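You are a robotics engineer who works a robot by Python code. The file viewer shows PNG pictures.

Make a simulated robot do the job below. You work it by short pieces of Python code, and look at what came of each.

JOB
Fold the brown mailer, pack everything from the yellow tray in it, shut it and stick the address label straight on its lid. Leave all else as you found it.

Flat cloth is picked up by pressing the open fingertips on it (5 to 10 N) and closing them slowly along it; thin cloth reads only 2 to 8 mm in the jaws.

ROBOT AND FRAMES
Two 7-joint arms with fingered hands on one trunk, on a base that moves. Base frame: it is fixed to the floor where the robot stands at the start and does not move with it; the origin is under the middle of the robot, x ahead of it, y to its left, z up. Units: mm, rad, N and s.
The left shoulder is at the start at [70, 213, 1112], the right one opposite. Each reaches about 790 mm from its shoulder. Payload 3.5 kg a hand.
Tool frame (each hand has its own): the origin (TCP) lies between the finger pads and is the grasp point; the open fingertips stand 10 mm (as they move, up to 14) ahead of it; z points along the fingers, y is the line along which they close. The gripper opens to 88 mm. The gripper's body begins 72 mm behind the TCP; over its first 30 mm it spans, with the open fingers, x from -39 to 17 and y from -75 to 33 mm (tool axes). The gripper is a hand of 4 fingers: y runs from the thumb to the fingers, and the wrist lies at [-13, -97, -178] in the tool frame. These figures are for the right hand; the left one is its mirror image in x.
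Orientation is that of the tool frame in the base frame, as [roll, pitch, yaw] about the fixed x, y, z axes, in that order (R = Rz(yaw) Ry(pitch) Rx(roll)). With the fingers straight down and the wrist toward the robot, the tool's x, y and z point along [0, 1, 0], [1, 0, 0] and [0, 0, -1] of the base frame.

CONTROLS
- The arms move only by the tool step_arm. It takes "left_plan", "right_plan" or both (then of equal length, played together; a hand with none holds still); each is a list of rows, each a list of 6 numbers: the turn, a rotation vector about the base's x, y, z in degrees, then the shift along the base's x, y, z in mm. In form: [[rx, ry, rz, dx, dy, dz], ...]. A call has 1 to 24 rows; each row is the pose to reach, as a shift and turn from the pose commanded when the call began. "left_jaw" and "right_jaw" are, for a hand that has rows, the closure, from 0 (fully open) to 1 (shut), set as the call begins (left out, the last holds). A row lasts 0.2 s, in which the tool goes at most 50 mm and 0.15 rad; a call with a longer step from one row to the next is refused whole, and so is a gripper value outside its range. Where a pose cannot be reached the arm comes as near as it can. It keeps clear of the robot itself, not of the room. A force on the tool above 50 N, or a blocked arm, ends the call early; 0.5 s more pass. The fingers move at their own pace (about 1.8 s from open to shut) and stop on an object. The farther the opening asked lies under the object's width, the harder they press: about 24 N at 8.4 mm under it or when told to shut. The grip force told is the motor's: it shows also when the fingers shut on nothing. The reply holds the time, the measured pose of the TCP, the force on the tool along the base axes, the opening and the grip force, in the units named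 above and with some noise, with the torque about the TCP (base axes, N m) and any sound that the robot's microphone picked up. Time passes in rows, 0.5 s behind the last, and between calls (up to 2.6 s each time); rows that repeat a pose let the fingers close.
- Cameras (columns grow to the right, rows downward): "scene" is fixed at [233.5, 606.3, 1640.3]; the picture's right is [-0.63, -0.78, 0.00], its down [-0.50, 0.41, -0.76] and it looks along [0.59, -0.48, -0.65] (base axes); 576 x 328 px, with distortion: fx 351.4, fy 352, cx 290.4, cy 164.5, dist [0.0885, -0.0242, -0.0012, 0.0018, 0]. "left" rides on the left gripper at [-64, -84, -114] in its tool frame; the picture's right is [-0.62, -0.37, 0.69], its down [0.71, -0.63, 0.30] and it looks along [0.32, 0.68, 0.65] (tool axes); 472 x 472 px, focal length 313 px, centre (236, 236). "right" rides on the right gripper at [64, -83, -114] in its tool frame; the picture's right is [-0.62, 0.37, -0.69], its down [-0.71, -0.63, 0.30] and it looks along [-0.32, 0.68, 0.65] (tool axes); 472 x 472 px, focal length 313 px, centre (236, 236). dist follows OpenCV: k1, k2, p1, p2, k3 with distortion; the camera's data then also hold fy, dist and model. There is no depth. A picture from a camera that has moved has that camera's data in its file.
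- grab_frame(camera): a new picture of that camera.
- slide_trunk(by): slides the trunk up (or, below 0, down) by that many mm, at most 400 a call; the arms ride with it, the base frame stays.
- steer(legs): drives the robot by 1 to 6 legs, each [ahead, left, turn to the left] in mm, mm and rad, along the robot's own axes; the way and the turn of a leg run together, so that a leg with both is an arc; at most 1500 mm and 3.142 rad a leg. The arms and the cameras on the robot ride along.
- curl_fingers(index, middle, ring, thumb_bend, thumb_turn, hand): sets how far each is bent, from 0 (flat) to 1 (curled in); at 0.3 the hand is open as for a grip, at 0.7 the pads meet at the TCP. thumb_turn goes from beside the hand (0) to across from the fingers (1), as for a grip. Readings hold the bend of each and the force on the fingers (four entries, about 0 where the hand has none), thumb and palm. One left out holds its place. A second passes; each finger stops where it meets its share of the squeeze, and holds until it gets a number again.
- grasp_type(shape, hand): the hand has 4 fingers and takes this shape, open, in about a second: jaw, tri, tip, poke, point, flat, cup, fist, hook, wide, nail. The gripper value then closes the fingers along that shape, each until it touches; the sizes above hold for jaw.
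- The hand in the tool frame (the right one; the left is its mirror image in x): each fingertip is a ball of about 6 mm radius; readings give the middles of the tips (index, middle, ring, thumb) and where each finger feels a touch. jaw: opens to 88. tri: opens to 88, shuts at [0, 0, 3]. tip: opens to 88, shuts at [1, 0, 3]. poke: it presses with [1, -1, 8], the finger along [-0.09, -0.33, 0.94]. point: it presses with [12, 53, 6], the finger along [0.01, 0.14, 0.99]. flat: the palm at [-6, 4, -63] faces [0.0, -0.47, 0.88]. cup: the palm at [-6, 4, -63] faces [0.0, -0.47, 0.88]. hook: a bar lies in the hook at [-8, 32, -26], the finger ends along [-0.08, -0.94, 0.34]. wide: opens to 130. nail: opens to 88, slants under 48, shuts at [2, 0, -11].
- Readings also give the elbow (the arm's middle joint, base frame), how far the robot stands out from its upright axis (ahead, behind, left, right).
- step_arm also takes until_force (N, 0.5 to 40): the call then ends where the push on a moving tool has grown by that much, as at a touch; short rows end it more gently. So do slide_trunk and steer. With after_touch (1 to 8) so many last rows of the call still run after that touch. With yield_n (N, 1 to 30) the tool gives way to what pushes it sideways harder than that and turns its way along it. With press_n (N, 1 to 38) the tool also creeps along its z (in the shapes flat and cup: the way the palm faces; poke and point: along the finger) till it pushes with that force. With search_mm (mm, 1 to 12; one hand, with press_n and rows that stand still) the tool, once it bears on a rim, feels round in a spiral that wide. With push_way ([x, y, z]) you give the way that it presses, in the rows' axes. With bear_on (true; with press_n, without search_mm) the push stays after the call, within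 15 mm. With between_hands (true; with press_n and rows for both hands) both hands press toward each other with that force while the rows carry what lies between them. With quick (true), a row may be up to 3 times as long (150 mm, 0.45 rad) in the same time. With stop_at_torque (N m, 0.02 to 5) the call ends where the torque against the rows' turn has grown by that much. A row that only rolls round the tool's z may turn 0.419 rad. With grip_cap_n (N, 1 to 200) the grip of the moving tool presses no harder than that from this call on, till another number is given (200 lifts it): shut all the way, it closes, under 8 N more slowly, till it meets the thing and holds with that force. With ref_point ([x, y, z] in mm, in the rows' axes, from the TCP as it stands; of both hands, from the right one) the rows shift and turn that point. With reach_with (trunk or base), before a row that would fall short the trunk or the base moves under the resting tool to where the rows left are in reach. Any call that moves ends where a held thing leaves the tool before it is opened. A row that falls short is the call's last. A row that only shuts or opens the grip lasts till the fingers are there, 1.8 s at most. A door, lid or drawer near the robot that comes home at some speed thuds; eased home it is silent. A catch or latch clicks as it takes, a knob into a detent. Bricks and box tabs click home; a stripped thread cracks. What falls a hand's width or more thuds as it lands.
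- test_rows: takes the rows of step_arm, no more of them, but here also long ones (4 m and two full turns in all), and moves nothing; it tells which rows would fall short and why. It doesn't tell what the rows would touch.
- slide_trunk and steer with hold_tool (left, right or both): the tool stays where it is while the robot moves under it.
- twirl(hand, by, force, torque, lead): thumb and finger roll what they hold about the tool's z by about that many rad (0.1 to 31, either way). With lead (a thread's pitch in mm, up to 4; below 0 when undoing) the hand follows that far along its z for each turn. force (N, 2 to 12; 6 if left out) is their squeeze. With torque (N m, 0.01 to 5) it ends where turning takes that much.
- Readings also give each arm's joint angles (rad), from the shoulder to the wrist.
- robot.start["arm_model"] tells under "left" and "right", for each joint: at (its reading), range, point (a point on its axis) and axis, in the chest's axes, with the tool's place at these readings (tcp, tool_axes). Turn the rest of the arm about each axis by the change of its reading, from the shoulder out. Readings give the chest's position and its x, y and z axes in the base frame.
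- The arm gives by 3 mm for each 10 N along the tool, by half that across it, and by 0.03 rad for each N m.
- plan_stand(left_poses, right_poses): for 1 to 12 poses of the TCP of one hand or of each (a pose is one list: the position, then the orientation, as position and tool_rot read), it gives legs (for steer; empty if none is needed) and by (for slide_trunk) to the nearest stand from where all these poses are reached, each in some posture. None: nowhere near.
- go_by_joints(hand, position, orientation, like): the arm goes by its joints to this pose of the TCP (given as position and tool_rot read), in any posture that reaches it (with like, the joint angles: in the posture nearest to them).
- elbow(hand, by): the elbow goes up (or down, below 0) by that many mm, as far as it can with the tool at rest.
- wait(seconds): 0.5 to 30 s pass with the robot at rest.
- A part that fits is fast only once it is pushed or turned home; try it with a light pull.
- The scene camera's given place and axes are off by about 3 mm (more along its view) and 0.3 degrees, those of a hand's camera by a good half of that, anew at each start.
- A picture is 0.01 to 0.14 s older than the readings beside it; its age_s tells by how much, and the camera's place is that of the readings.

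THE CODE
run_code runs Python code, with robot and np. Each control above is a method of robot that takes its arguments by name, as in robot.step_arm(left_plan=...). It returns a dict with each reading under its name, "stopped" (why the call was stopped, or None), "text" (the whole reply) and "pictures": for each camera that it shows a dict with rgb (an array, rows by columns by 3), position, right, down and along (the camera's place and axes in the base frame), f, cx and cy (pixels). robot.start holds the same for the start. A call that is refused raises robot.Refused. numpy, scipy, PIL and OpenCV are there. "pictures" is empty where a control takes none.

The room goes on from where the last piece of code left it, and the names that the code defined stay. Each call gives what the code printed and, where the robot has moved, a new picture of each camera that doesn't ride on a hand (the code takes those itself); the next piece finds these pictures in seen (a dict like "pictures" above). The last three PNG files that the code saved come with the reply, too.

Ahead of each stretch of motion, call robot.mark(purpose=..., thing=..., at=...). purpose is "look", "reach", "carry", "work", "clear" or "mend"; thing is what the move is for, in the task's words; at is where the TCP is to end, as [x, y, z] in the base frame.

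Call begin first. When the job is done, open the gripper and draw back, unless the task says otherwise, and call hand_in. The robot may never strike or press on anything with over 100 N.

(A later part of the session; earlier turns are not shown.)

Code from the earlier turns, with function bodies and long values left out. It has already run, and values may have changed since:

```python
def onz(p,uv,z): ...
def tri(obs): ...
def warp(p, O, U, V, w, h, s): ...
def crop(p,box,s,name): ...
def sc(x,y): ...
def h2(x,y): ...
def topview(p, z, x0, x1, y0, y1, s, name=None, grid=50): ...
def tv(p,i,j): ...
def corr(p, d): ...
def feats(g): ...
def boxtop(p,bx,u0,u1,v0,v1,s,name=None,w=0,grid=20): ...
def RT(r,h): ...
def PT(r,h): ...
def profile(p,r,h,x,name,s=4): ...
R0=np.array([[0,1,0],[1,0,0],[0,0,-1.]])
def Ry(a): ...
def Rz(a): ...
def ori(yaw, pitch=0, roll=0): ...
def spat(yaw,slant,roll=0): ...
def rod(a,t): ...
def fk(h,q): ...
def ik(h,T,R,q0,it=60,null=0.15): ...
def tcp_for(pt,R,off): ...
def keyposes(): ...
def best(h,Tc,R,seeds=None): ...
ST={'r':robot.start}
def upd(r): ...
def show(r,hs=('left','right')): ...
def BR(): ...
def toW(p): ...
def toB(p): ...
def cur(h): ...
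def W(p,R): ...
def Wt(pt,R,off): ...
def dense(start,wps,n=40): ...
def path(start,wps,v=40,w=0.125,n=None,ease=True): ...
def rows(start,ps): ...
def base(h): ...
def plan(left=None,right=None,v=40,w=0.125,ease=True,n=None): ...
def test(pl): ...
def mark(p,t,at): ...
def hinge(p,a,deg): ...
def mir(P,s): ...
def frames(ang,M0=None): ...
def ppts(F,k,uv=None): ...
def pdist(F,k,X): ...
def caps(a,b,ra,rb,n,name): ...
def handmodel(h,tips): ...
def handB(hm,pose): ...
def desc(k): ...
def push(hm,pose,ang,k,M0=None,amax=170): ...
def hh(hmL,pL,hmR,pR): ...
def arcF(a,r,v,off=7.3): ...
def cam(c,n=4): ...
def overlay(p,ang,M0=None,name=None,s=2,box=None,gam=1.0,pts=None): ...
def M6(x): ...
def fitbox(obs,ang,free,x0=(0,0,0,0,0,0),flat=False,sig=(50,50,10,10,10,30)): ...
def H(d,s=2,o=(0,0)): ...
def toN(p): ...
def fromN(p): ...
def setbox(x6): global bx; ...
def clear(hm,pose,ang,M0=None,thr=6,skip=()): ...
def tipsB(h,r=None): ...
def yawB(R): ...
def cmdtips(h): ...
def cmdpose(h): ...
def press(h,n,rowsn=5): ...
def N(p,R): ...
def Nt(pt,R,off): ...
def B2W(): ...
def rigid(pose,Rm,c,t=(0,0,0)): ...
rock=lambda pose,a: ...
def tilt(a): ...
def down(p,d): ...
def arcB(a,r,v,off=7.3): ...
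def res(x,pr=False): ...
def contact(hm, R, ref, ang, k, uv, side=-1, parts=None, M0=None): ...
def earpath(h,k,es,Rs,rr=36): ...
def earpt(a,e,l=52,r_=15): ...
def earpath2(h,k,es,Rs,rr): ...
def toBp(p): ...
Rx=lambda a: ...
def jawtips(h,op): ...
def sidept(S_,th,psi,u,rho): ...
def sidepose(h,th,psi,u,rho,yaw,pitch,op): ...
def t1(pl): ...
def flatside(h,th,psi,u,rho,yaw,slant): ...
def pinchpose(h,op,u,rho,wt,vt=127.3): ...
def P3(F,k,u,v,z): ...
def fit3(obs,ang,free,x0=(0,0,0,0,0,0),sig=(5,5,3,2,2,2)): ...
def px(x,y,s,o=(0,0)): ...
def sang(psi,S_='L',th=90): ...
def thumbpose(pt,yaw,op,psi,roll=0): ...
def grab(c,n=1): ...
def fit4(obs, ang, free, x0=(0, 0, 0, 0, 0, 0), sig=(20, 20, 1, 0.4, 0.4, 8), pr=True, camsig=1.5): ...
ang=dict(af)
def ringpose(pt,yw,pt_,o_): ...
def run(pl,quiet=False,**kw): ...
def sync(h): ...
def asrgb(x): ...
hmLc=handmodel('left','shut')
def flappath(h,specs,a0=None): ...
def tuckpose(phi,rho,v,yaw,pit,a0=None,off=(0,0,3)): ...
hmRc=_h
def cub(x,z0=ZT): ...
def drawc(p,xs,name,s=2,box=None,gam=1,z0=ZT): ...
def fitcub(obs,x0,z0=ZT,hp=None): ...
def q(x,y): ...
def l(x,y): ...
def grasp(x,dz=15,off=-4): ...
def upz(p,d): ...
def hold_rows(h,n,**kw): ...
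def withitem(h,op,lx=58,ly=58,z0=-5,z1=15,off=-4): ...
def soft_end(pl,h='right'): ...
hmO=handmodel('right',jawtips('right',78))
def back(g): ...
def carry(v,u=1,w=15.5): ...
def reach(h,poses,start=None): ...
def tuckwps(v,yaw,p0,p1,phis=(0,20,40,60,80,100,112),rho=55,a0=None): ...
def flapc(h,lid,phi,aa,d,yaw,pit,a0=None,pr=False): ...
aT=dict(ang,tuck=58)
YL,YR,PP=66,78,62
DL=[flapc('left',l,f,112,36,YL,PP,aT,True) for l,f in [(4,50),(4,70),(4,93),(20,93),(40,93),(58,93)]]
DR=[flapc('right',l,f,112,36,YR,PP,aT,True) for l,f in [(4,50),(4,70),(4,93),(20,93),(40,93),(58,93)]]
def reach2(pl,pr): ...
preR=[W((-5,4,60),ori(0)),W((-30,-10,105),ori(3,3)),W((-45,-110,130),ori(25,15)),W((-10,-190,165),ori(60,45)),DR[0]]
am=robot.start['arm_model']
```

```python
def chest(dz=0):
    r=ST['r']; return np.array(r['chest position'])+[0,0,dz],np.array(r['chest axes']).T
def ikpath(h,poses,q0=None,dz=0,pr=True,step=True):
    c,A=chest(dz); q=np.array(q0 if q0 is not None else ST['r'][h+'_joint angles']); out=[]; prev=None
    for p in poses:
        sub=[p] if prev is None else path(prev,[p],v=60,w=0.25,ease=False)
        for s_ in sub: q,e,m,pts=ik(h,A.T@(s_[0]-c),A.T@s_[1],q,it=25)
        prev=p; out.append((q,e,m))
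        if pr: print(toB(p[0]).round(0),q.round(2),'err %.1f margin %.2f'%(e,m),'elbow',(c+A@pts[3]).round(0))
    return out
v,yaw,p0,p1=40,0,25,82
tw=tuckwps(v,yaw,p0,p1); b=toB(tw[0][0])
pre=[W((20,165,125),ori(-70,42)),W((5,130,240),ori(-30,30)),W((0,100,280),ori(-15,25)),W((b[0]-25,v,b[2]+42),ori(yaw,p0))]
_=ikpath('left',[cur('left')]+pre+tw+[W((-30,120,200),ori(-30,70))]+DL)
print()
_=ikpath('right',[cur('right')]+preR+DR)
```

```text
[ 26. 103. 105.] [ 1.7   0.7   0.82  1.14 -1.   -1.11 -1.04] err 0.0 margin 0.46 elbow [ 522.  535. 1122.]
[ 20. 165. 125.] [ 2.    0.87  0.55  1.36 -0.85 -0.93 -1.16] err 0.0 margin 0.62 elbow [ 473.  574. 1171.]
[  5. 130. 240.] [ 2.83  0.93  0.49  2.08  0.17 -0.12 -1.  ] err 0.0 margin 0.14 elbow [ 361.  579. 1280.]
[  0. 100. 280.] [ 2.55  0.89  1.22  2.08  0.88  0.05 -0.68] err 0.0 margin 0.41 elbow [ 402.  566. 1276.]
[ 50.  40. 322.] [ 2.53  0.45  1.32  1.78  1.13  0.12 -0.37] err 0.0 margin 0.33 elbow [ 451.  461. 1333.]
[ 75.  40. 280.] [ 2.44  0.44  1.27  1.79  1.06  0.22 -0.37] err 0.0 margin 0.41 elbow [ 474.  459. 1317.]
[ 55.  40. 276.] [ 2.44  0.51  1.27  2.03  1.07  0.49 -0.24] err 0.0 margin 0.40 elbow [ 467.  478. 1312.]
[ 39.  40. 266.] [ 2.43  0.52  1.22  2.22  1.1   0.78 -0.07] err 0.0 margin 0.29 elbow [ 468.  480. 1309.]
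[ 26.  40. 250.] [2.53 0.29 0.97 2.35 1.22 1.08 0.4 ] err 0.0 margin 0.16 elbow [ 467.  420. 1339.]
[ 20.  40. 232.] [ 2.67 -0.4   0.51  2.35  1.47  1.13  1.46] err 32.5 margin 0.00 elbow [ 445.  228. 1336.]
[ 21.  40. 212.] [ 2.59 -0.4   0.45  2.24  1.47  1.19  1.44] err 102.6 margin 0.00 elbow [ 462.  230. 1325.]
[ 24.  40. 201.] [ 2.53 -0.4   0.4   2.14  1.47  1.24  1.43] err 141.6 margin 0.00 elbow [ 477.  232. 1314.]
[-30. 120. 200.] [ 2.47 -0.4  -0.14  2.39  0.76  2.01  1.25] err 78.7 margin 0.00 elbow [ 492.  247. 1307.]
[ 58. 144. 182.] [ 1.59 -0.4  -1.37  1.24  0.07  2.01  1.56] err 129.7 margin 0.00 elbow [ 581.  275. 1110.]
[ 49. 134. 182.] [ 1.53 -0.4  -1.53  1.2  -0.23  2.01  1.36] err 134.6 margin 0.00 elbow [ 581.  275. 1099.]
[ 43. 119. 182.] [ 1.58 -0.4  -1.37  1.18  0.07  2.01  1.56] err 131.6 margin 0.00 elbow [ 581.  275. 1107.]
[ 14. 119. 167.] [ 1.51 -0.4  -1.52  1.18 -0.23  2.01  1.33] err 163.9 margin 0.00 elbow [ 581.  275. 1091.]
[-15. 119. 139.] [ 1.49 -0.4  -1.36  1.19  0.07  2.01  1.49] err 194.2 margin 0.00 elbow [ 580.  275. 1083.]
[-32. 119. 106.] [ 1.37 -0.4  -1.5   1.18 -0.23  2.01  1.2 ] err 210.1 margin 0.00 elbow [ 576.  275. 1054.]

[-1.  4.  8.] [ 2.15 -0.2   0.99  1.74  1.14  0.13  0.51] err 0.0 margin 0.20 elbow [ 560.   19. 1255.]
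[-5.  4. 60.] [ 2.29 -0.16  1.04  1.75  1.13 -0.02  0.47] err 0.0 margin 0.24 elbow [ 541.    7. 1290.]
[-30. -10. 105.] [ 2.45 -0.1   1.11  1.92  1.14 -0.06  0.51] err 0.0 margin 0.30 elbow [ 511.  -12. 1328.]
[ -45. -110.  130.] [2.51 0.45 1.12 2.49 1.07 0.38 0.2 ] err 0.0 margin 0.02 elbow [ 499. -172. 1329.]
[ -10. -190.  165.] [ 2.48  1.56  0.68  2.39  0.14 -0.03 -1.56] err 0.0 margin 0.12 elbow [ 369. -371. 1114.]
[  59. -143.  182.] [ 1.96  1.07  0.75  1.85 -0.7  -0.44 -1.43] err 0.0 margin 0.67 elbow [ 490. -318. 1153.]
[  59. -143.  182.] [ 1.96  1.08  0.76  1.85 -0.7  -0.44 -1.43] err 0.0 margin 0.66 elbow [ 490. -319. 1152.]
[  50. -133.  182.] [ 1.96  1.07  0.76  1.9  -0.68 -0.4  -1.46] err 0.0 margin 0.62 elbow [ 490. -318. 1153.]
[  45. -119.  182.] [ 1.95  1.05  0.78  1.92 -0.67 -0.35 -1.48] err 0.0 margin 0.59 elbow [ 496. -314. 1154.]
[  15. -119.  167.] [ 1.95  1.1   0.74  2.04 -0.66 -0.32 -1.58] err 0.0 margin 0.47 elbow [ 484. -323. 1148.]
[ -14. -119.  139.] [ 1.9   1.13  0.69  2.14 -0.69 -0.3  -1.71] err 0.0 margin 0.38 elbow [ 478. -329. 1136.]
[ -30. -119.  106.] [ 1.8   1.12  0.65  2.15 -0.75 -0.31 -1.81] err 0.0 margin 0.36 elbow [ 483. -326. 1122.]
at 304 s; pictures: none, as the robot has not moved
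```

```python
def tuckp(h,phi,rho,v,beta,pit,yaw=0,a0=None):
    s=1 if h=='left' else -1
    a=dict(a0 or ang,tuck=phi); F=frames(a); p=(F['tuck']@np.array([300.35+rho,v,-1.3,1]))[:3]
    R=Rz(yaw)@Ry(-pit)@Rx(-s*beta)@R0
    return Wt(p,R,(0,0,3))
PH=(0,20,40,60,80,100,112)
qL0=np.array([2.53,0.45,1.32,1.78,1.13,0.12,-0.37]); qR0=np.array([2.5,0.4,1.1,1.9,1.1,0.1,0.1])
print(toB(tuckp('left',0,55,40,30,25)[0]+tuckp('left',0,55,40,30,25)[1]@np.array([13,-97,-178.])))
for h,q0,s in (('left',qL0,1),('right',qR0,-1)):
  for v in (10,50):
    for beta in (-15,15,30,45):
        tw=[tuckp(h,f,55,s*v,beta,20+(86-20)*f/112) for f in PH]
        o=ikpath(h,[tw[0]]+tw,q0,pr=False)[1:]
        print(h,v,beta,'err',np.round([x[1] for x in o]),'margin',np.round([x[2] for x in o],2),o[0][0].round(1),o[-1][0].round(1))
```

```text
[-75.55 141.76 372.45]
left 10 -15 err [  0.   0.   0.   0.  60. 138. 183.] margin [0.31 0.27 0.21 0.07 0.   0.   0.  ] [ 2.6  0.1  1.1  1.6  1.2  0.  -0.3] [ 2.6 -0.4  0.6  2.1  1.5  1.   1.2]
left 10 15 err [0. 0. 0. 0. 0. 0. 0.] margin [0.52 0.51 0.3  0.16 0.15 0.24 0.29] [ 2.3  0.5  1.4  1.7  0.9  0.1 -0.4] [ 1.   0.7  1.6  2.2 -1.2  0.3 -2.7]
left 10 30 err [0. 0. 0. 0. 0. 0. 0.] margin [0.72 0.5  0.32 0.21 0.21 0.31 0.38] [ 2.2  0.7  1.4  1.8  0.7  0.  -0.4] [ 1.2  0.8  1.3  2.1 -1.1  0.2 -2.2]
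left 10 45 err [0. 0. 0. 0. 0. 0. 0.] margin [0.72 0.53 0.39 0.33 0.34 0.45 0.47] [ 2.1  0.8  1.4  1.8  0.5 -0.  -0.4] [ 1.3  0.9  1.3  2.  -1.  -0.1 -1.9]
left 50 -15 err [  0.   0.   0.   0.  52. 132. 176.] margin [0.32 0.29 0.23 0.12 0.   0.   0.  ] [ 2.6  0.2  1.1  1.7  1.1  0.1 -0.4] [ 2.6 -0.4  0.5  2.1  1.5  1.   1.3]
left 50 15 err [0. 0. 0. 0. 0. 0. 0.] margin [0.53 0.5  0.29 0.15 0.13 0.23 0.29] [ 2.3  0.6  1.4  1.7  0.9  0.1 -0.5] [ 1.   0.8  1.5  2.2 -1.2  0.3 -2.5]
left 50 30 err [0. 0. 0. 0. 0. 0. 0.] margin [0.73 0.51 0.33 0.23 0.22 0.32 0.39] [ 2.2  0.8  1.4  1.8  0.7 -0.  -0.5] [ 1.3  0.9  1.3  2.1 -1.1  0.1 -2.1]
left 50 45 err [0. 0. 0. 0. 0. 0. 0.] margin [0.75 0.56 0.42 0.36 0.38 0.48 0.47] [ 2.1  0.9  1.4  1.8  0.5 -0.1 -0.4] [ 1.3  0.9  1.3  1.9 -1.  -0.2 -1.8]
right 10 -15 err [  0.   0.  13.  67. 133. 203. 244.] margin [0.04 0.03 0.   0.   0.   0.   0.  ] [ 2.6 -0.4  0.9  1.2  1.3 -0.3 -0.1] [ 2.6 -0.4  0.8  1.9  1.5  0.6  0.8]
right 10 15 err [  0.   0.   0.   0.  64. 137. 176.] margin [0.34 0.29 0.21 0.05 0.   0.   0.  ] [2.5 0.2 1.2 1.7 1.1 0.1 0.2] [ 2.5 -0.4  0.6  2.   1.5  1.1  1.1]
right 10 30 err [  0.   0.   0.   0.  54. 120.  17.] margin [0.46 0.4  0.3  0.11 0.   0.   0.  ] [2.4 0.4 1.3 1.8 1.  0.3 0.2] [ 2.3 -0.1  0.6  2.2  0.3  2.  -0.1]
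right 10 45 err [ 0.  0.  0.  0.  0.  0. 10.] margin [0.56 0.4  0.27 0.22 0.16 0.08 0.  ] [2.3 0.6 1.3 1.9 0.8 0.4 0.2] [ 2.4 -0.4  0.2  2.1  0.1  2.   0.3]
right 50 -15 err [  0.   0.   0.  45. 116. 190. 234.] margin [0.18 0.14 0.03 0.   0.   0.   0.  ] [ 2.7 -0.2  0.9  1.4  1.3 -0.2 -0. ] [ 2.7 -0.4  0.7  2.   1.5  0.6  1. ]
right 50 15 err [  0.   0.   0.   0.  63. 139. 181.] margin [0.33 0.28 0.21 0.06 0.   0.   0.  ] [2.6 0.3 1.2 1.8 1.1 0.1 0.2] [ 2.6 -0.4  0.6  2.1  1.5  1.   1.3]
right 50 30 err [  0.   0.   0.   0.  61. 131.  53.] margin [0.46 0.39 0.23 0.11 0.   0.   0.  ] [2.4 0.5 1.3 1.9 1.  0.3 0.2] [ 2.4 -0.   0.5  2.3  0.2  2.  -0. ]
right 50 45 err [0. 0. 0. 0. 0. 0. 0.] margin [0.49 0.32 0.19 0.13 0.15 0.24 0.33] [2.3 0.7 1.3 2.  0.8 0.4 0.1] [ 1.   0.7  1.5  2.2 -1.1  0.2 -2.5]
at 304 s; pictures: none, as the robot has not moved
```

```python
hmRhold=handmodel('right',np.array(ST['r']['right_fingertips'])); XR=handB(hmRhold,cur('right'))
def hh(hm,p):
    XL=handB(hm,p); D=np.linalg.norm(XL[:,None]-XR[None],axis=2)-hm[1][:,None]-hmRhold[1][None]; i,j=np.unravel_index(D.argmin(),D.shape); return '%.0f %s-%s'%(D.min(),hm[2][i],hmRhold[2][j])
hmL30=handmodel('left',jawtips('left',30)*[-1,1,1])
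for v,beta,p0,p1 in [(55,45,10,100),(55,55,10,105),(65,50,15,95),(40,55,15,100)]:
    tw=[tuckp('left',f,53,v,beta,p0+(p1-p0)*f/112) for f in PH]
    ap=(tw[0][0]-tw[0][1][:,2]*45,tw[0][1])
    pre=[W((15,160,120),ori(-78,45)),W((-10,175,200),ori(-55,40)),W((10,140,300),Rz(-10)@Ry(-p0-8)@Rx(-beta)@R0),ap]
    o=ikpath('left',[cur('left')]+pre+tw,None,pr=False)[1:]
    print(v,beta,p0,p1,'err',np.round([x[1] for x in o]),'margin',np.round([x[2] for x in o],2))
    print('  ',[hh(hmLc,p) for p in tw]); print('  ',[clear(hmLc,p,dict(ang,tuck=f),thr=10,skip=('tuck',)) for p,f in zip(tw,PH)])
    print('  ',reach('left',pre+tw))
```

```text
55 45 10 100 err [0. 0. 0. 0. 0. 0. 0. 0. 0. 0. 0.] margin [0.57 0.35 0.46 0.59 0.68 0.61 0.44 0.38 0.44 0.4  0.35]
   ['156 thumb-wrist', '132 thumb1-wrist', '95 cam-wrist', '60 cam-wrist', '31 cam-cam', '-11 cam-cam', '2 cam-cam']
   [[], [], [], [], [], [], ['front:cam -2@(-170,95)', 'feL:cam 8@(-170,111)', 'outL:cam 9@(-87,211)', 'topL:cam 7@(-87,217)', 'inL:cam 7@(-87,182)']]
   every row is in reach
55 55 10 105 err [0. 0. 0. 0. 0. 0. 0. 0. 0. 0. 0.] margin [0.57 0.35 0.52 0.63 0.71 0.64 0.52 0.51 0.53 0.38 0.35]
   ['156 thumb-wrist', '133 thumb1-wrist', '103 cam-wrist', '74 cam-wrist', '29 cam-cam', '8 cam-cam', '27 cam-cam']
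   [[], [], [], [], [], ['dustL:palm 10@(273,195)'], ['front:cam -4@(-161,117)', 'feL:cam -8@(-161,129)', 'outL:cam -10@(-68,203)', 'topL:cam -12@(-68,195)', 'inL:cam -10@(-68,190)', 'dustL:palm 2@(268,186)']]
   every row is in reach
65 50 15 95 err [0. 0. 0. 0. 0. 0. 0. 0. 0. 0. 0.] margin [0.57 0.35 0.5  0.62 0.71 0.61 0.49 0.44 0.51 0.4  0.35]
   ['158 thumb1-wrist', '136 thumb1-wrist', '106 cam-wrist', '78 cam-wrist', '43 cam-cam', '10 cam-cam', '11 cam-cam']
   [[], [], [], [], [], [], ['front:cam 10@(-181,116)']]
   every row is in reach
40 55 15 100 err [0. 0. 0. 0. 0. 0. 0. 0. 0. 0. 0.] margin [0.57 0.35 0.54 0.64 0.72 0.61 0.5  0.49 0.56 0.4  0.37]
   ['147 thumb1-wrist', '125 thumb1-wrist', '90 cam-wrist', '61 cam-wrist', '25 cam-cam', '-7 cam-cam', '7 cam-cam']
   [[], [], [], [], [], [], ['front:cam -1@(-171,102)', 'feL:cam 4@(-171,120)', 'outL:cam 4@(-78,212)', 'topL:cam 0@(-78,210)', 'inL:cam 1@(-78,181)', 'dustL:palm 7@(250,187)']]
   every row is in reach
at 304 s; pictures: scene
```

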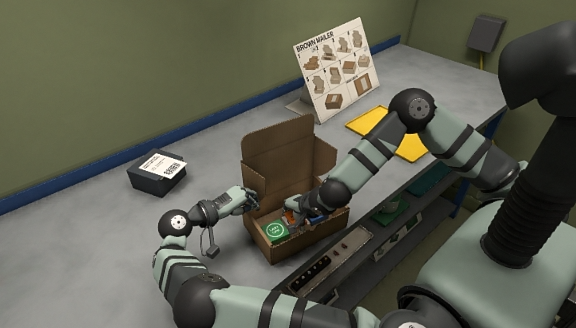

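```python
def RT_(pit,beta,yaw=0): return Rz(yaw)@Ry(-pit)@Rx(-beta)@R0
BETA,VT=40,58
tw=[tuckp('left',f,53,VT,BETA,12+(88-12)*f/112,a0=dict(ang,lid=5-10*f/112)) for f in PH]
ap=(tw[0][0]-tw[0][1][:,2]*45,tw[0][1])
L1w=[W((24,135,106),ori(-82,45)),W((15,170,118),ori(-76,45)),W((2,182,165),ori(-68,42))]
L2w=[W((0,160,260),RT_(22,42,-25)),W((35,115,315),RT_(14,40,-6)),ap]
sync('right')
p=base('right'); R1w=[W((0,4,55),ori(0))]
R2w=[W((-10,-5,98),ori(15,0)),W((-25,-80,122),ori(45,5)),W((-20,-160,145),ori(68,25)),W((20,-180,175),ori(76,52)),flapc('right',4,44,112,36,YR,PP,aT)]
a_=dict(ang,dustL=62)
pl=path(base('left'),L1w+L2w,v=40); print([(i,c) for i,c in enumerate(clear(hmL30,p,a_,thr=12) for p in pl) if c])
pr_=path(base('right'),R1w+R2w,v=40); print([(i,c) for i,c in enumerate(clear(hmO,p,a_,thr=10) for p in pr_) if c]); print([(i,c) for i,c in enumerate(clear(hmRc,p,a_,thr=10) for p in pr_) if c])
print([clear(hmLc,p,dict(ang,tuck=f,lid=5-10*f/112),thr=25,skip=('tuck',)) for p,f in zip(tw,PH)])
print([toB(p[0]).round(0) for p in tw])
L_=L1w+L2w+tw+[W((10,135,215),RT_(80,50)),W((15,170,200),ori(-60,66))]+DL; R_=[base('right')]*2+R1w+R2w; R_=R_+[R_[-1]]*(len(L_)-len(R_)-6)+DR
print(len(L_),reach2(L_,R_))
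_=ikpath('right',[cur('right')]+R1w+R2w)
```

```text
sync right meas-cmd [-0.8 -0.7 10. ]
[(0, ['dustL:middle1 -10@(240,163)']), (1, ['dustL:middle 1@(217,181)'])]
[(0, ['base:middle 10@(45,-4)']), (10, ['dustR:ring1 5@(271,-177)']), (11, ['dustR:ring1 -2@(270,-178)']), (12, ['dustR:ring -2@(262,-178)']), (13, ['dustR:ring -4@(257,-175)']), (14, ['dustR:middle 2@(267,-181)']), (15, ['dustR:middle 6@(278,-174)']), (17, ['dustR:index 9@(296,-142)']), (18, ['dustR:index 5@(298,-126)'])]
[(10, ['dustR:ring1 5@(267,-182)']), (11, ['dustR:ring1 4@(253,-185)'])]
[[], [], [], [], [], [], ['dustL:palm 23@(278,198)']]
[array([ 75.,  60., 278.]), array([ 63.,  60., 274.]), array([ 53.,  60., 266.]), array([ 45.,  60., 253.]), array([ 43.,  60., 237.]), array([ 45.,  60., 219.]), array([ 49.,  60., 208.])]
21 every row is in reach
[-1.  4.  8.] [ 2.15 -0.2   0.99  1.74  1.14  0.13  0.51] err 0.0 margin 0.20 elbow [ 560.   19. 1255.]
[-0.  4. 55.] [ 2.27 -0.16  1.03  1.74  1.13 -0.01  0.45] err 0.0 margin 0.24 elbow [ 544.    7. 1285.]
[-10.  -5.  98.] [2.37 0.02 1.09 1.88 1.03 0.   0.19] err 0.0 margin 0.42 elbow [ 535.  -45. 1313.]
[-25. -80. 122.] [ 2.33  0.59  1.17  2.21  0.85  0.11 -0.5 ] err 0.0 margin 0.30 elbow [ 525. -209. 1282.]
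[ -20. -160.  145.] [ 2.13  1.28  1.24  2.29  0.52 -0.13 -1.35] err 0.0 margin 0.22 elbow [ 437. -347. 1162.]
[  20. -180.  175.] [ 1.85  1.39  1.16  2.07 -0.11 -0.46 -1.59] err 0.0 margin 0.44 elbow [ 418. -358. 1123.]
[  63. -146.  182.] [ 1.7   1.16  1.15  1.85 -0.46 -0.5  -1.52] err 0.0 margin 0.66 elbow [ 479. -329. 1118.]
at 304 s; pictures: scene
```

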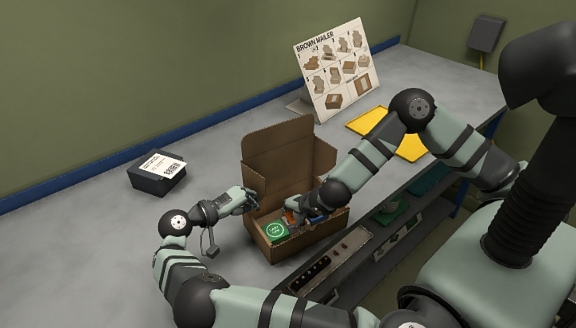

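```python
pl_=path(base('left'),L1w,v=24,n=6)
p=base('right'); pr_=[p]*3+path(p,R1w,n=3,ease=False); pr_[3]=(p[0]+[0,0,13],p[1])
mark('clear','left dust flap',L1w[-1][0])
r=run({'left':pl_,'right':pr_},right_jaw=0.0)
S1=cam('scene'); overlay(S1,ang,None,'b.png',5,(190,100,380,280),0.7)
L1=cam('left'); overlay(L1,ang,None,'c.png',2)
```

```text
t 306.0 stopped None
  left pos [ 744.2  368.9 1049.3] box [  2.55 182.82 166.3 ] F [0.8, 0.2, 0.3] T [-0.03, 0.01, -0.01] w 0.0 ff [0.0, 0.0, 0.0, 0.1, 0.0, 0.1] q [ 2.24  0.86  0.26  1.44 -1.04 -0.86 -1.  ]
  right pos [716.5 192.6 940.1] box [-2.33  4.42 57.1 ] F [-0.6, -0.3, -0.6] T [0.0, -0.02, 0.02] w 81.0 ff [0.0, 0.0, 0.0, 0.0, 0.1, 0.0] q [ 2.29 -0.16  1.04  1.77  1.14 -0.01  0.48]
  TEXT: left joints allow a turn about the tool's z of: [0.524, -5.585] | right joints allow a turn about the tool's z of: [0.349, -3.665]
  err left [0.55 0.82 1.3 ] [-0.06  0.34  0.15]
  err right [-2.33  0.42  2.1 ] [-0.15 -0.3   0.44]
at 307 s; pictures: scene, b.png, c.png
```

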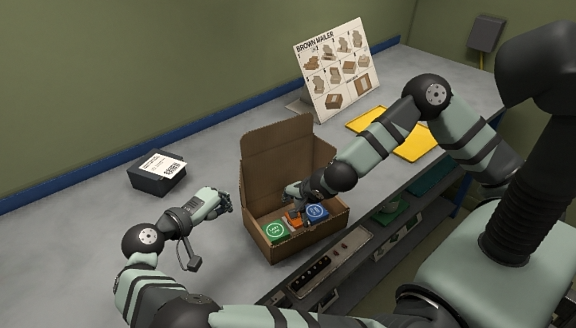

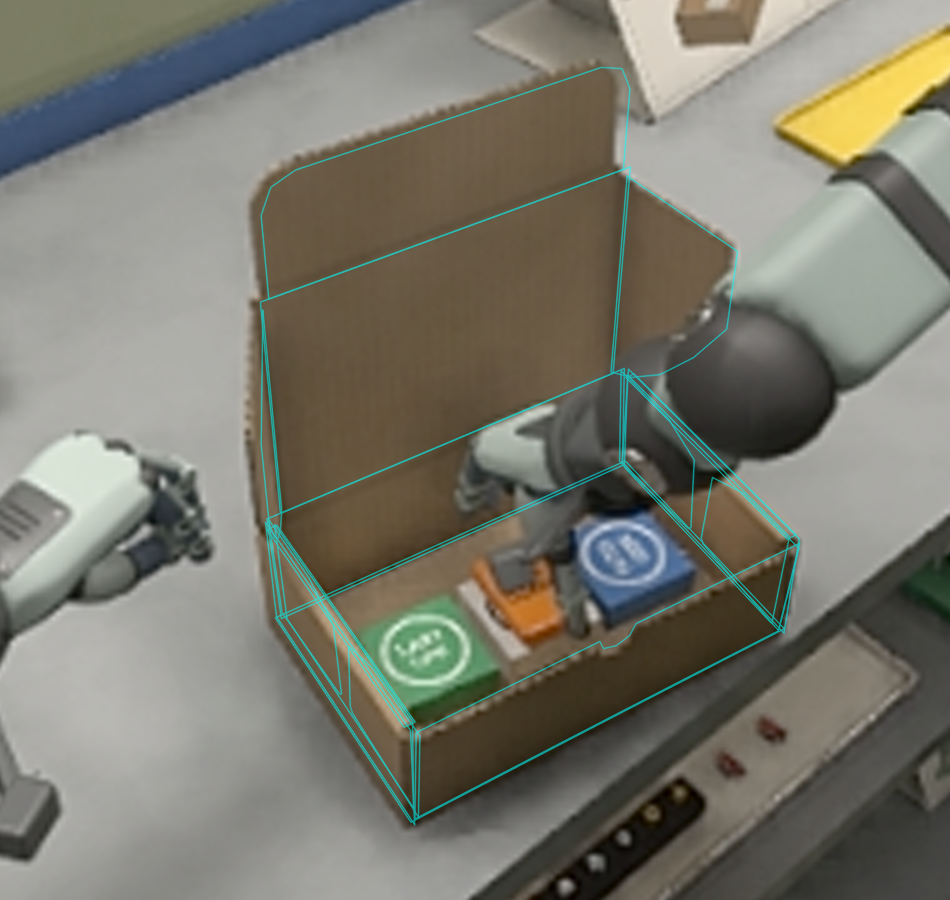

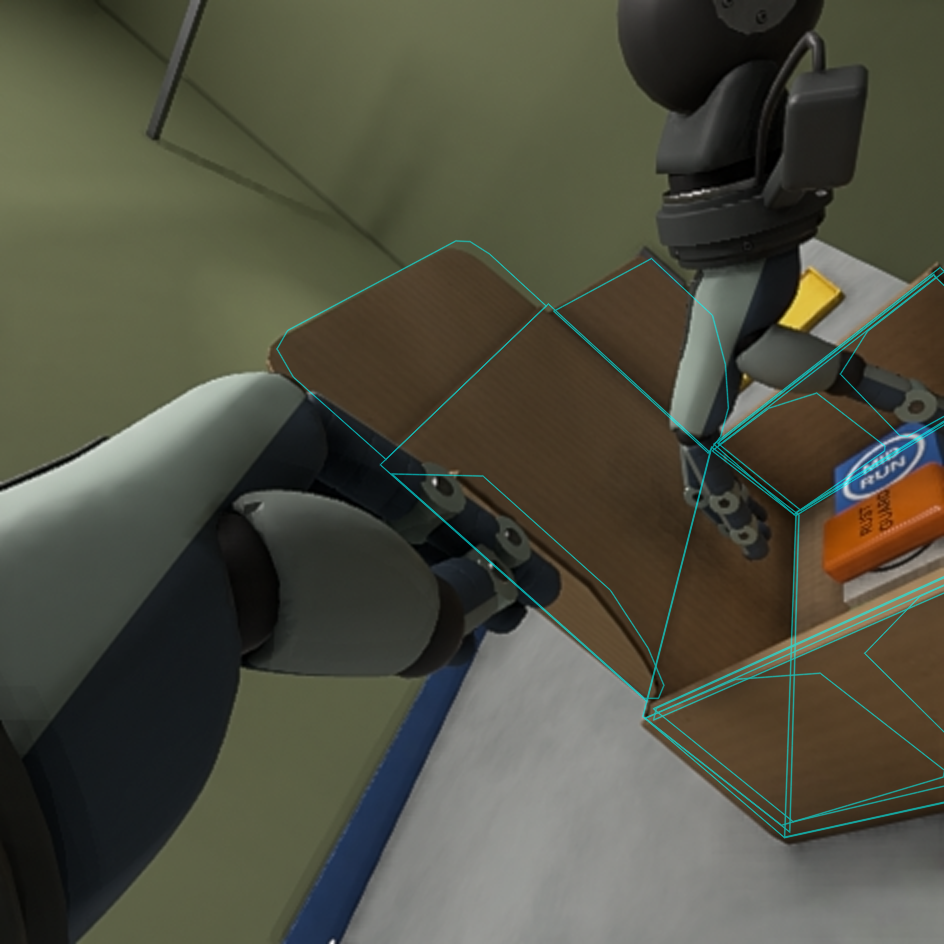

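```python
ang.update(lid=4,dustL=56)
tw=[tuckp('left',f,53,VT,BETA,12+(88-12)*f/112,a0=dict(ang,lid=4-9*f/112)) for f in PH]
ap=(tw[0][0]-tw[0][1][:,2]*45,tw[0][1])
L2w=[W((0,160,260),RT_(22,42,-25)),W((40,112,318),RT_(14,40,-6)),ap,tw[0]]
R2w=[W((-14,-5,98),ori(15,0)),W((-38,-80,122),ori(45,5)),W((-35,-160,145),ori(68,25)),W((-2,-186,172),ori(76,50)),W((30,-176,182),ori(78,60))]
pl=plan(L2w,R2w,v=38,w=0.13)
hmL40=handmodel('left',jawtips('left',40)*[-1,1,1])
cl=[(i,c) for i,c in enumerate(clear(hmL40,p,ang,thr=8) for p in pl['left']) if c]; cr=[(i,c) for i,c in enumerate(clear(hmO,p,ang,thr=8) for p in pl['right'][:8]) if c]+[(i,c) for i,c in enumerate(clear(hmRc,p,ang,thr=12) for p in pl['right']) if c]
print(cl,cr,t1(pl))
if not cr and len(cl)<3:
    mark('reach','tuck flap of the mailer',tw[0][0])
    r=run(pl,left_jaw=0.55,right_jaw=1.0)
    S1=cam('scene'); overlay(S1,ang,None,'b.png',5,(190,80,380,280),0.7)
    L1=cam('left'); overlay(L1,ang,None,'c.png',2); print(tipsB('left').round(1))
```

```text
[] [] (17, 'every row is in reach')
t 313.8 stopped None
  left pos [ 807.4  239.5 1158.8] box [ 81.81  62.58 275.8 ] F [-0.7, -0.5, 0.3] T [0.01, -0.02, 0.0] w 39.2 ff [0.0, 0.0, 0.0, 0.1, 0.0, 0.0] q [ 2.7   0.43  0.33  1.69 -0.26 -0.32  0.09]
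  right pos [ 725.8   10.4 1064.1] box [  30.24 -175.09  181.1 ] F [-0.2, 0.4, -1.3] T [0.02, 0.04, 0.03] w 0.1 ff [0.1, 0.0, 0.0, 0.1, 0.0, 0.1] q [ 2.01  1.29  0.82  2.01 -0.48 -0.5  -1.54]
  TEXT: left joints allow a turn about the tool's z of: [1.396, -2.269] | right joints allow a turn about the tool's z of: [5.061, -2.443]
  err left [ 2.86  2.65 -1.78] [ 0.1   0.34 -0.21]
  err right [ 0.24  0.91 -0.9 ] [ 0.38 -0.01 -0.09]
[[106.8  56.1 282.1]
 [108.8  67.8 273.4]
 [110.8  79.9 266. ]
 [ 57.   61.6 268.8]]
at 314 s; pictures: scene, b.png, c.png
```

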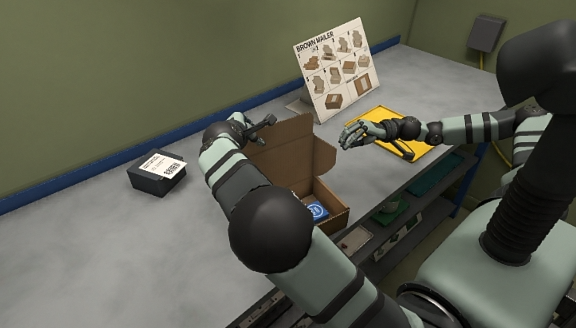

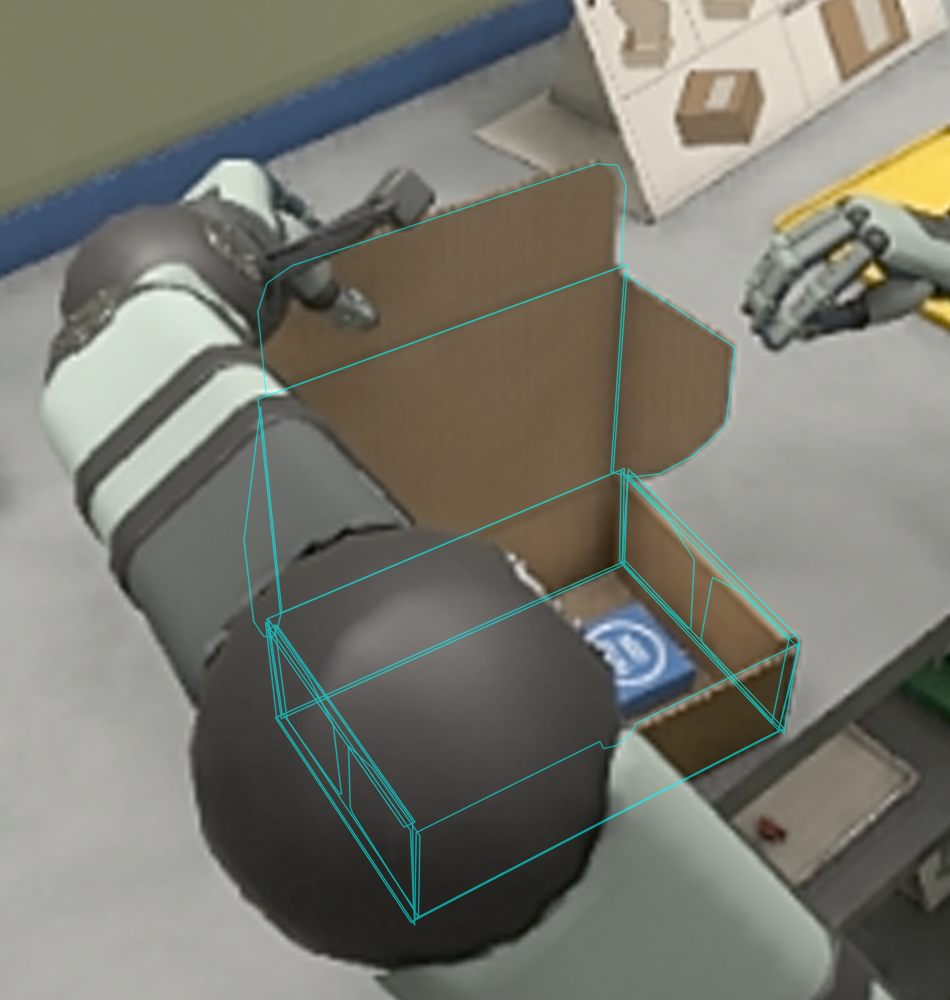

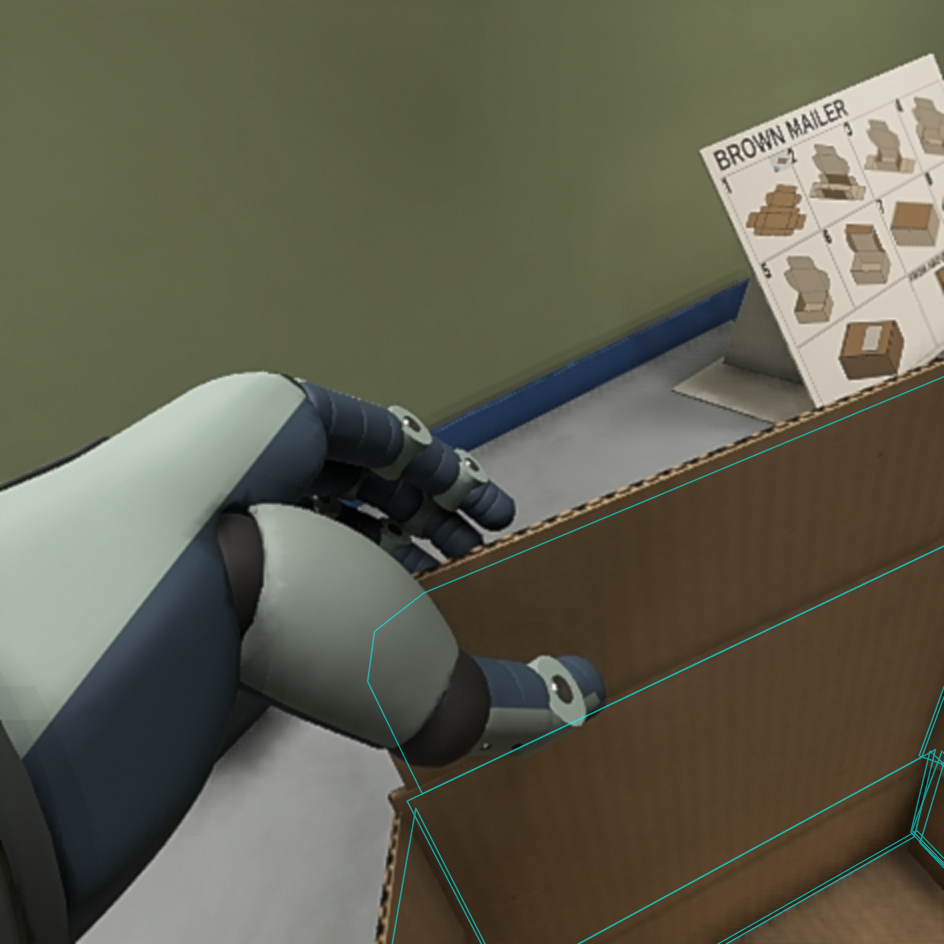

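```python
mark('work','pinch the tuck flap',cur('left')[0])
r=hold_rows('left',1,left_jaw=1.0,grip_cap_n=15)
print(r['left_fingertips'],r.get('left_touch'),r['left_grasp_force'],tipsB('left').round(1))
L1=cam('left'); overlay(L1,ang,None,'c.png',2)
R1=cam('right'); overlay(R1,ang,None,'a.png',2)
pl=plan(left=tw[1:],v=12,w=0.10); print(t1(pl))
```

```text
t 315.9 stopped None
  left pos [ 805.6  238.7 1159.7] box [ 80.13  61.56 276.7 ] F [-1.0, -0.5, 0.3] T [0.03, 0.1, -0.04] w 0.0 ff [10.4, 0.0, 1.5, 0.0, 12.4, 0.0] q [ 2.7   0.43  0.33  1.69 -0.26 -0.32  0.09]
  TEXT: left joints allow a turn about the tool's z of: [1.396, -2.269]
[[-6.0, 2.6, 4.3], [8.9, 4.5, 2.0], [23.1, 1.2, 1.0], [0.3, -8.1, 3.4]] [[-6.2, 2.2, -9.7], None, [23.7, -4.1, -0.4], [0.7, -3.7, 3.7]] 15.3 [[ 82.5  54.2 277.8]
 [ 86.   67.1 270.5]
 [ 84.5  78.6 261.7]
 [ 72.8  59.6 272.3]]
(15, 'every row is in reach')
at 316 s; pictures: scene, c.png, a.png
```

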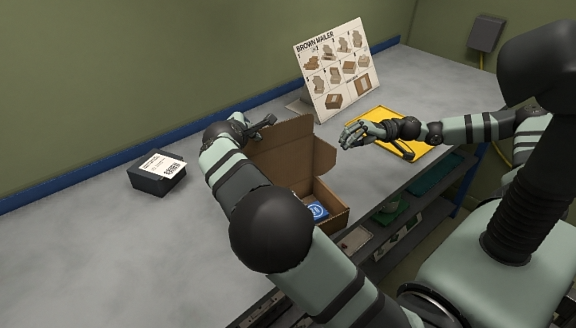

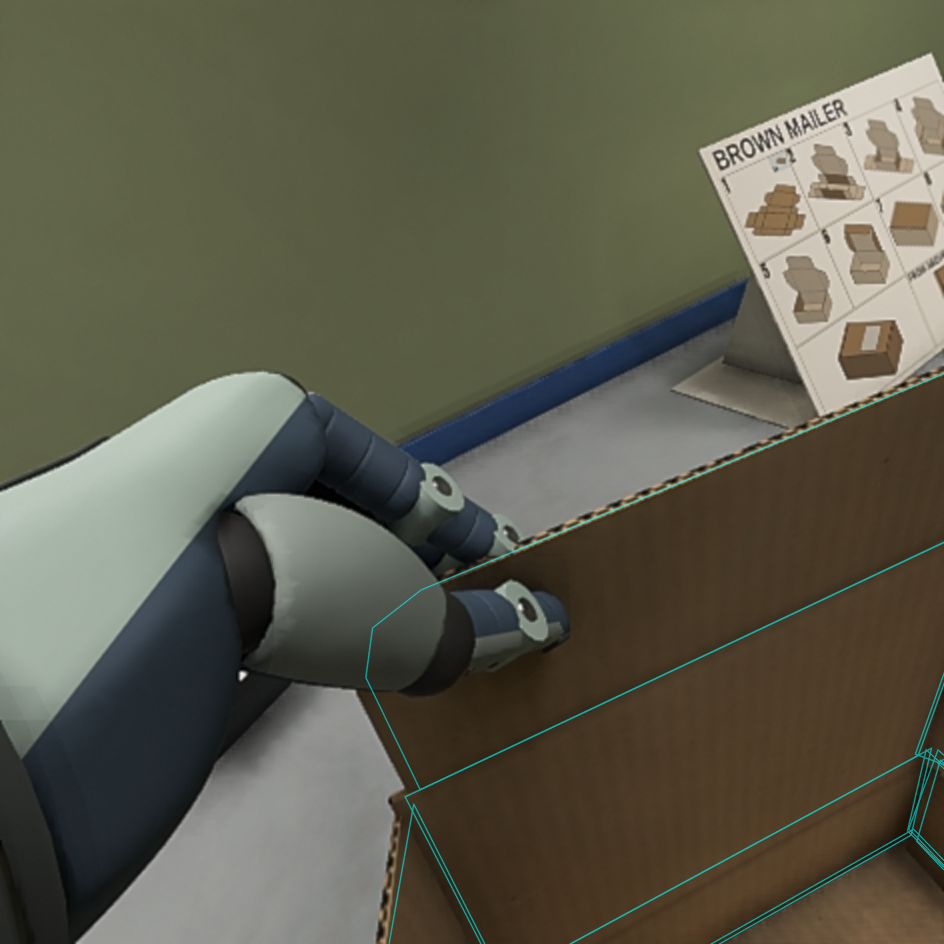

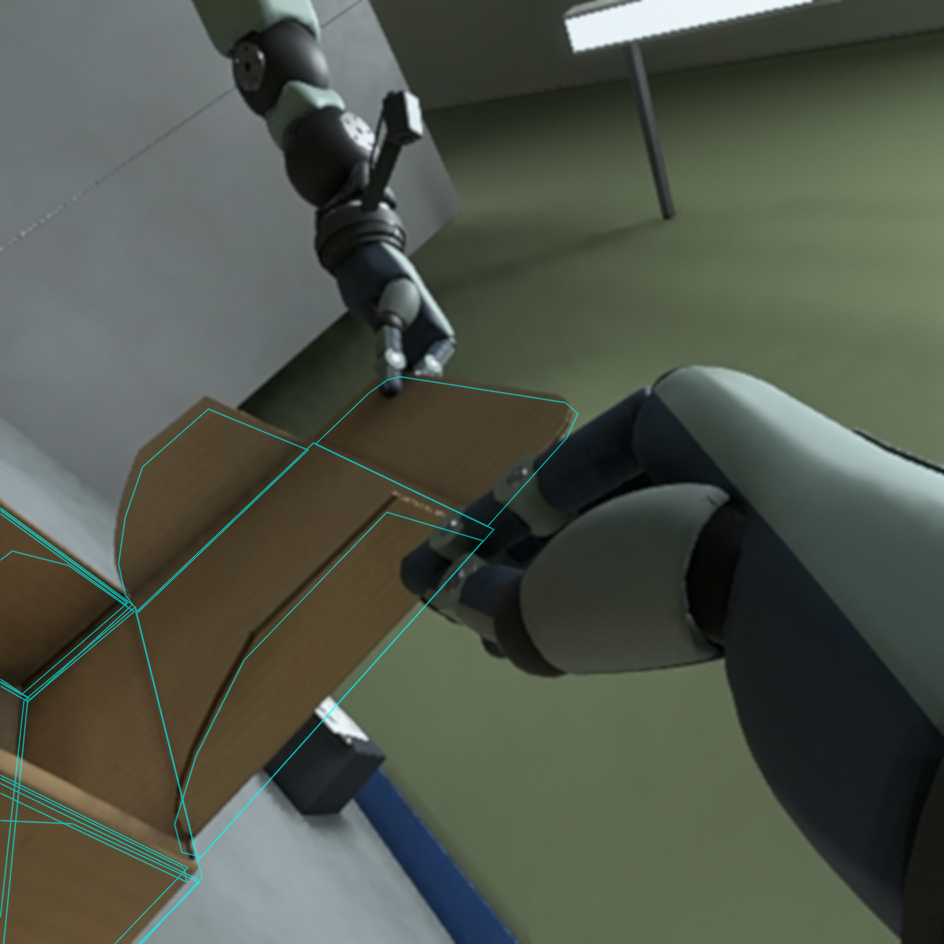

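```python
mark('work','fold the tuck flap',tw[-1][0])
pl=plan(left=tw[1:4],v=10,w=0.09); r=run(pl)
print(r['left_fingertips'],r.get('left_touch'))
a_=dict(ang,tuck=60,lid=4-9*60/112)
R1=cam('right'); overlay(R1,a_,None,'a.png',2)
S1=cam('scene'); overlay(S1,a_,None,'b.png',5,(190,80,380,280),0.7)
```

```text
t 318.2 stopped None
  left pos [ 771.7  245.1 1143.1] box [ 45.69  63.56 260.1 ] F [-2.3, 4.8, 10.9] T [0.05, -0.02, -0.08] w 0.0 ff [15.8, 3.0, 7.4, 0.0, 20.2, 0.0] q [ 2.52  0.71  0.28  2.11 -0.79  0.36 -0.86]
  right pos [ 724.7   12.9 1065.3] box [  28.83 -172.75  182.3 ] F [1.0, -0.9, -0.2] T [-0.02, 0.02, 0.02] w 0.1 ff [0.0, 0.1, 0.0, 0.0, 0.0, 0.1] q [ 2.01  1.29  0.82  2.01 -0.47 -0.5  -1.53]
  TEXT: left joints allow a turn about the tool's z of: [3.316, -4.363]
  err left [-1.06  3.63  6.91] [-0.61 -0.43  0.16]
[[-11.3, 5.3, 4.4], [8.9, 4.5, 2.0], [25.0, 1.3, 1.2], [-2.8, -4.3, 2.3]] [[-11.2, 2.7, 4.3], [7.8, -0.2, 0.8], [25.1, -2.2, 1.2], [-2.6, -1.6, 3.6]]
at 318 s; pictures: scene, a.png, b.png
```

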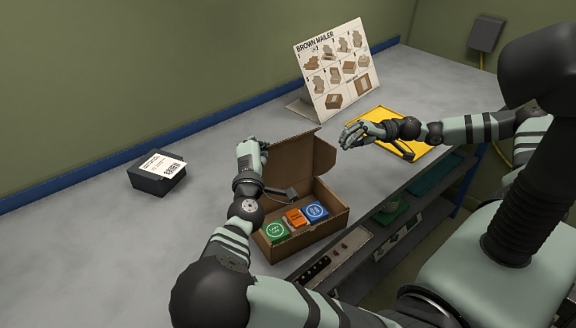

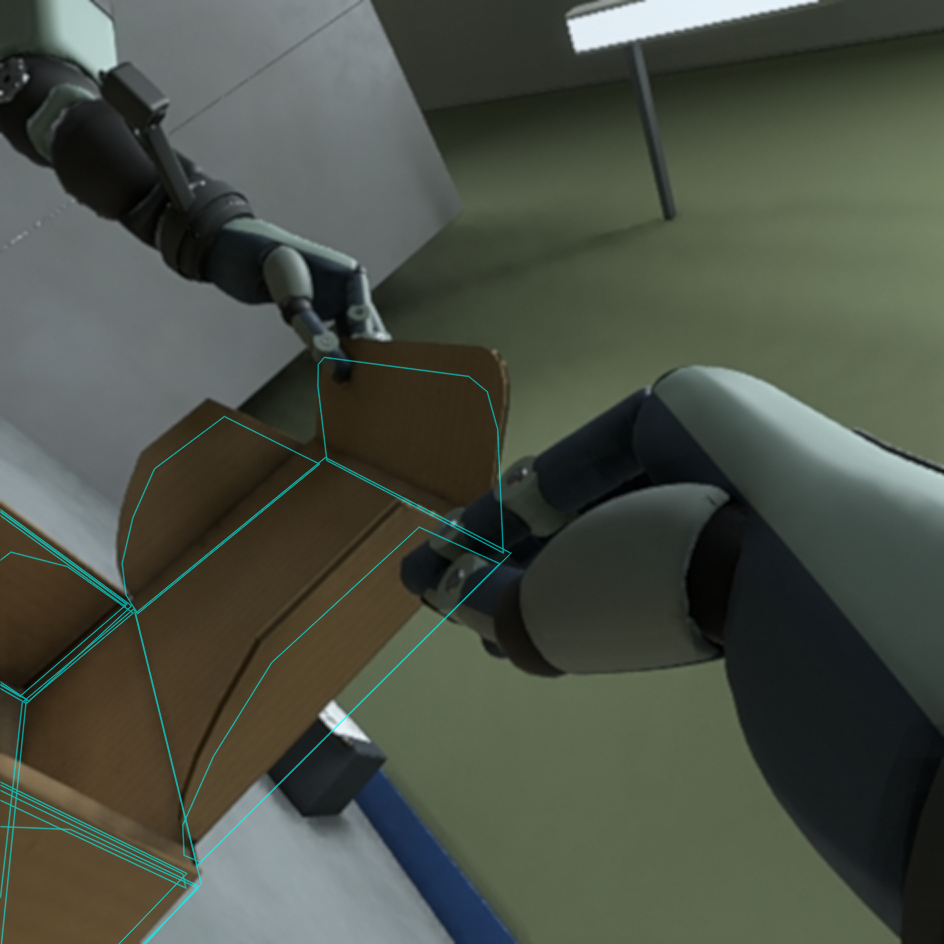

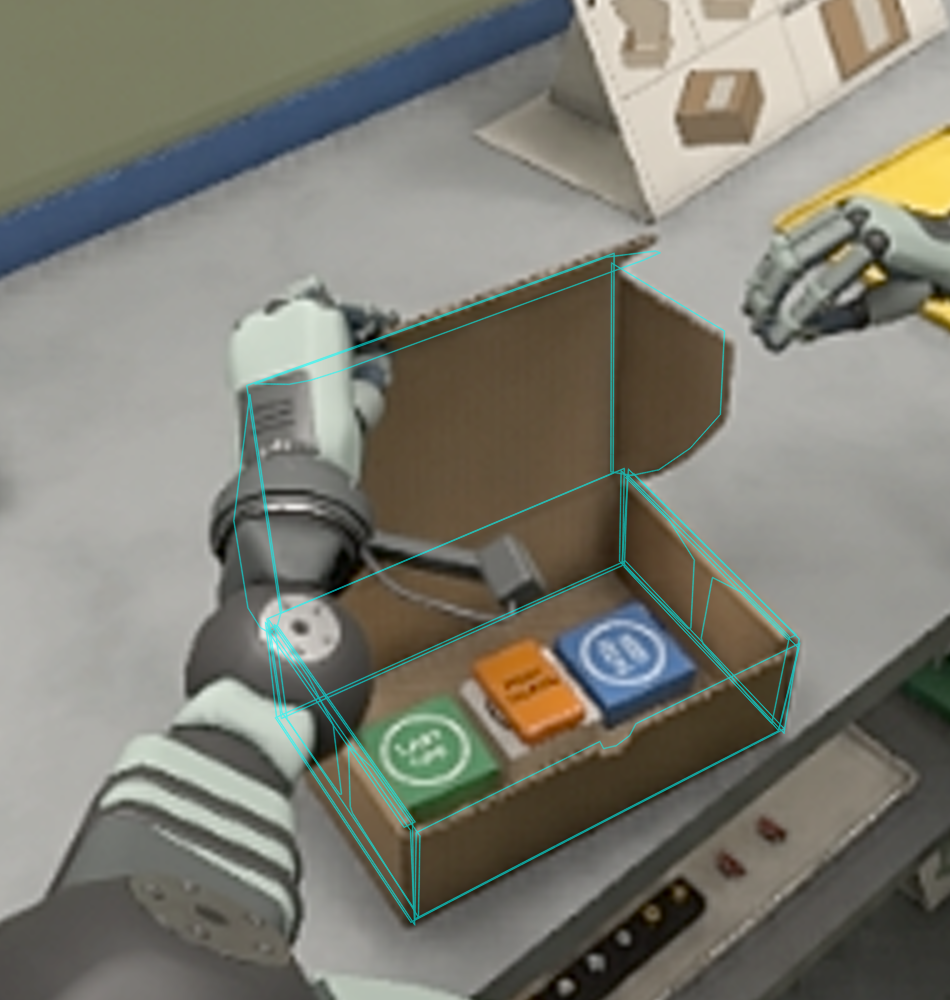

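```python
PH2=(70,85,98,110)
tw2=[tuckp('left',f,53,VT+4,BETA,52.7+(89-52.7)*(f-60)/50,a0=dict(ang,lid=1.5)) for f in PH2]
print([toB(p[0]).round(0) for p in tw2],[clear(hmLc,p,dict(ang,tuck=f,lid=2),thr=22,skip=('tuck',)) for p,f in zip(tw2,PH2)])
pl=plan(left=tw2,v=9,w=0.09); print(t1(pl))
mark('work','fold the tuck flap',tw2[-1][0])
pl['left']=pl['left']+[pl['left'][-1]]*2
r=run(pl)
print(r['left_fingertips'],r.get('left_touch'))
a_=dict(ang,tuck=104,lid=3)
R1=cam('right'); overlay(R1,a_,None,'a.png',2)
S1=cam('scene'); overlay(S1,a_,None,'b.png',5,(190,80,380,280),0.7)
```

```text
[array([ 35.,  64., 243.]), array([ 32.,  64., 229.]), array([ 31.,  64., 217.]), array([ 34.,  64., 206.])] [[], [], [], []]
(9, 'every row is in reach')
t 320.6 stopped None
  left pos [ 758.1  246.7 1096.1] box [ 32.   63.4 213.1] F [-1.7, -2.8, 11.5] T [0.15, -0.37, 0.02] w 0.0 ff [8.0, 5.1, 13.9, 0.0, 16.5, 0.0] q [ 1.67  0.79  0.73  1.87 -1.42  0.   -1.75]
  right pos [ 724.4    9.4 1065.1] box [  28.98 -176.26  182.1 ] F [0.3, -0.4, 0.5] T [-0.02, 0.01, -0.01] w 0.1 ff [0.1, 0.0, 0.1, 0.1, 0.1, 0.1] q [ 1.99  1.29  0.85  2.01 -0.46 -0.5  -1.54]
  TEXT: left joints allow a turn about the tool's z of: [2.269, -1.396]
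  err left [-1.66 -0.52  7.19] [-0.2  -0.98  0.22]
[[-8.2, 2.5, 3.2], [8.8, 4.9, 2.0], [25.8, 5.7, 2.1], [1.2, -6.8, 3.0]] [[-7.5, -0.4, 4.1], [11.5, 1.1, 4.0], [26.9, 3.6, 3.8], [1.1, -2.8, 3.3]]
at 321 s; pictures: scene, a.png, b.png
```

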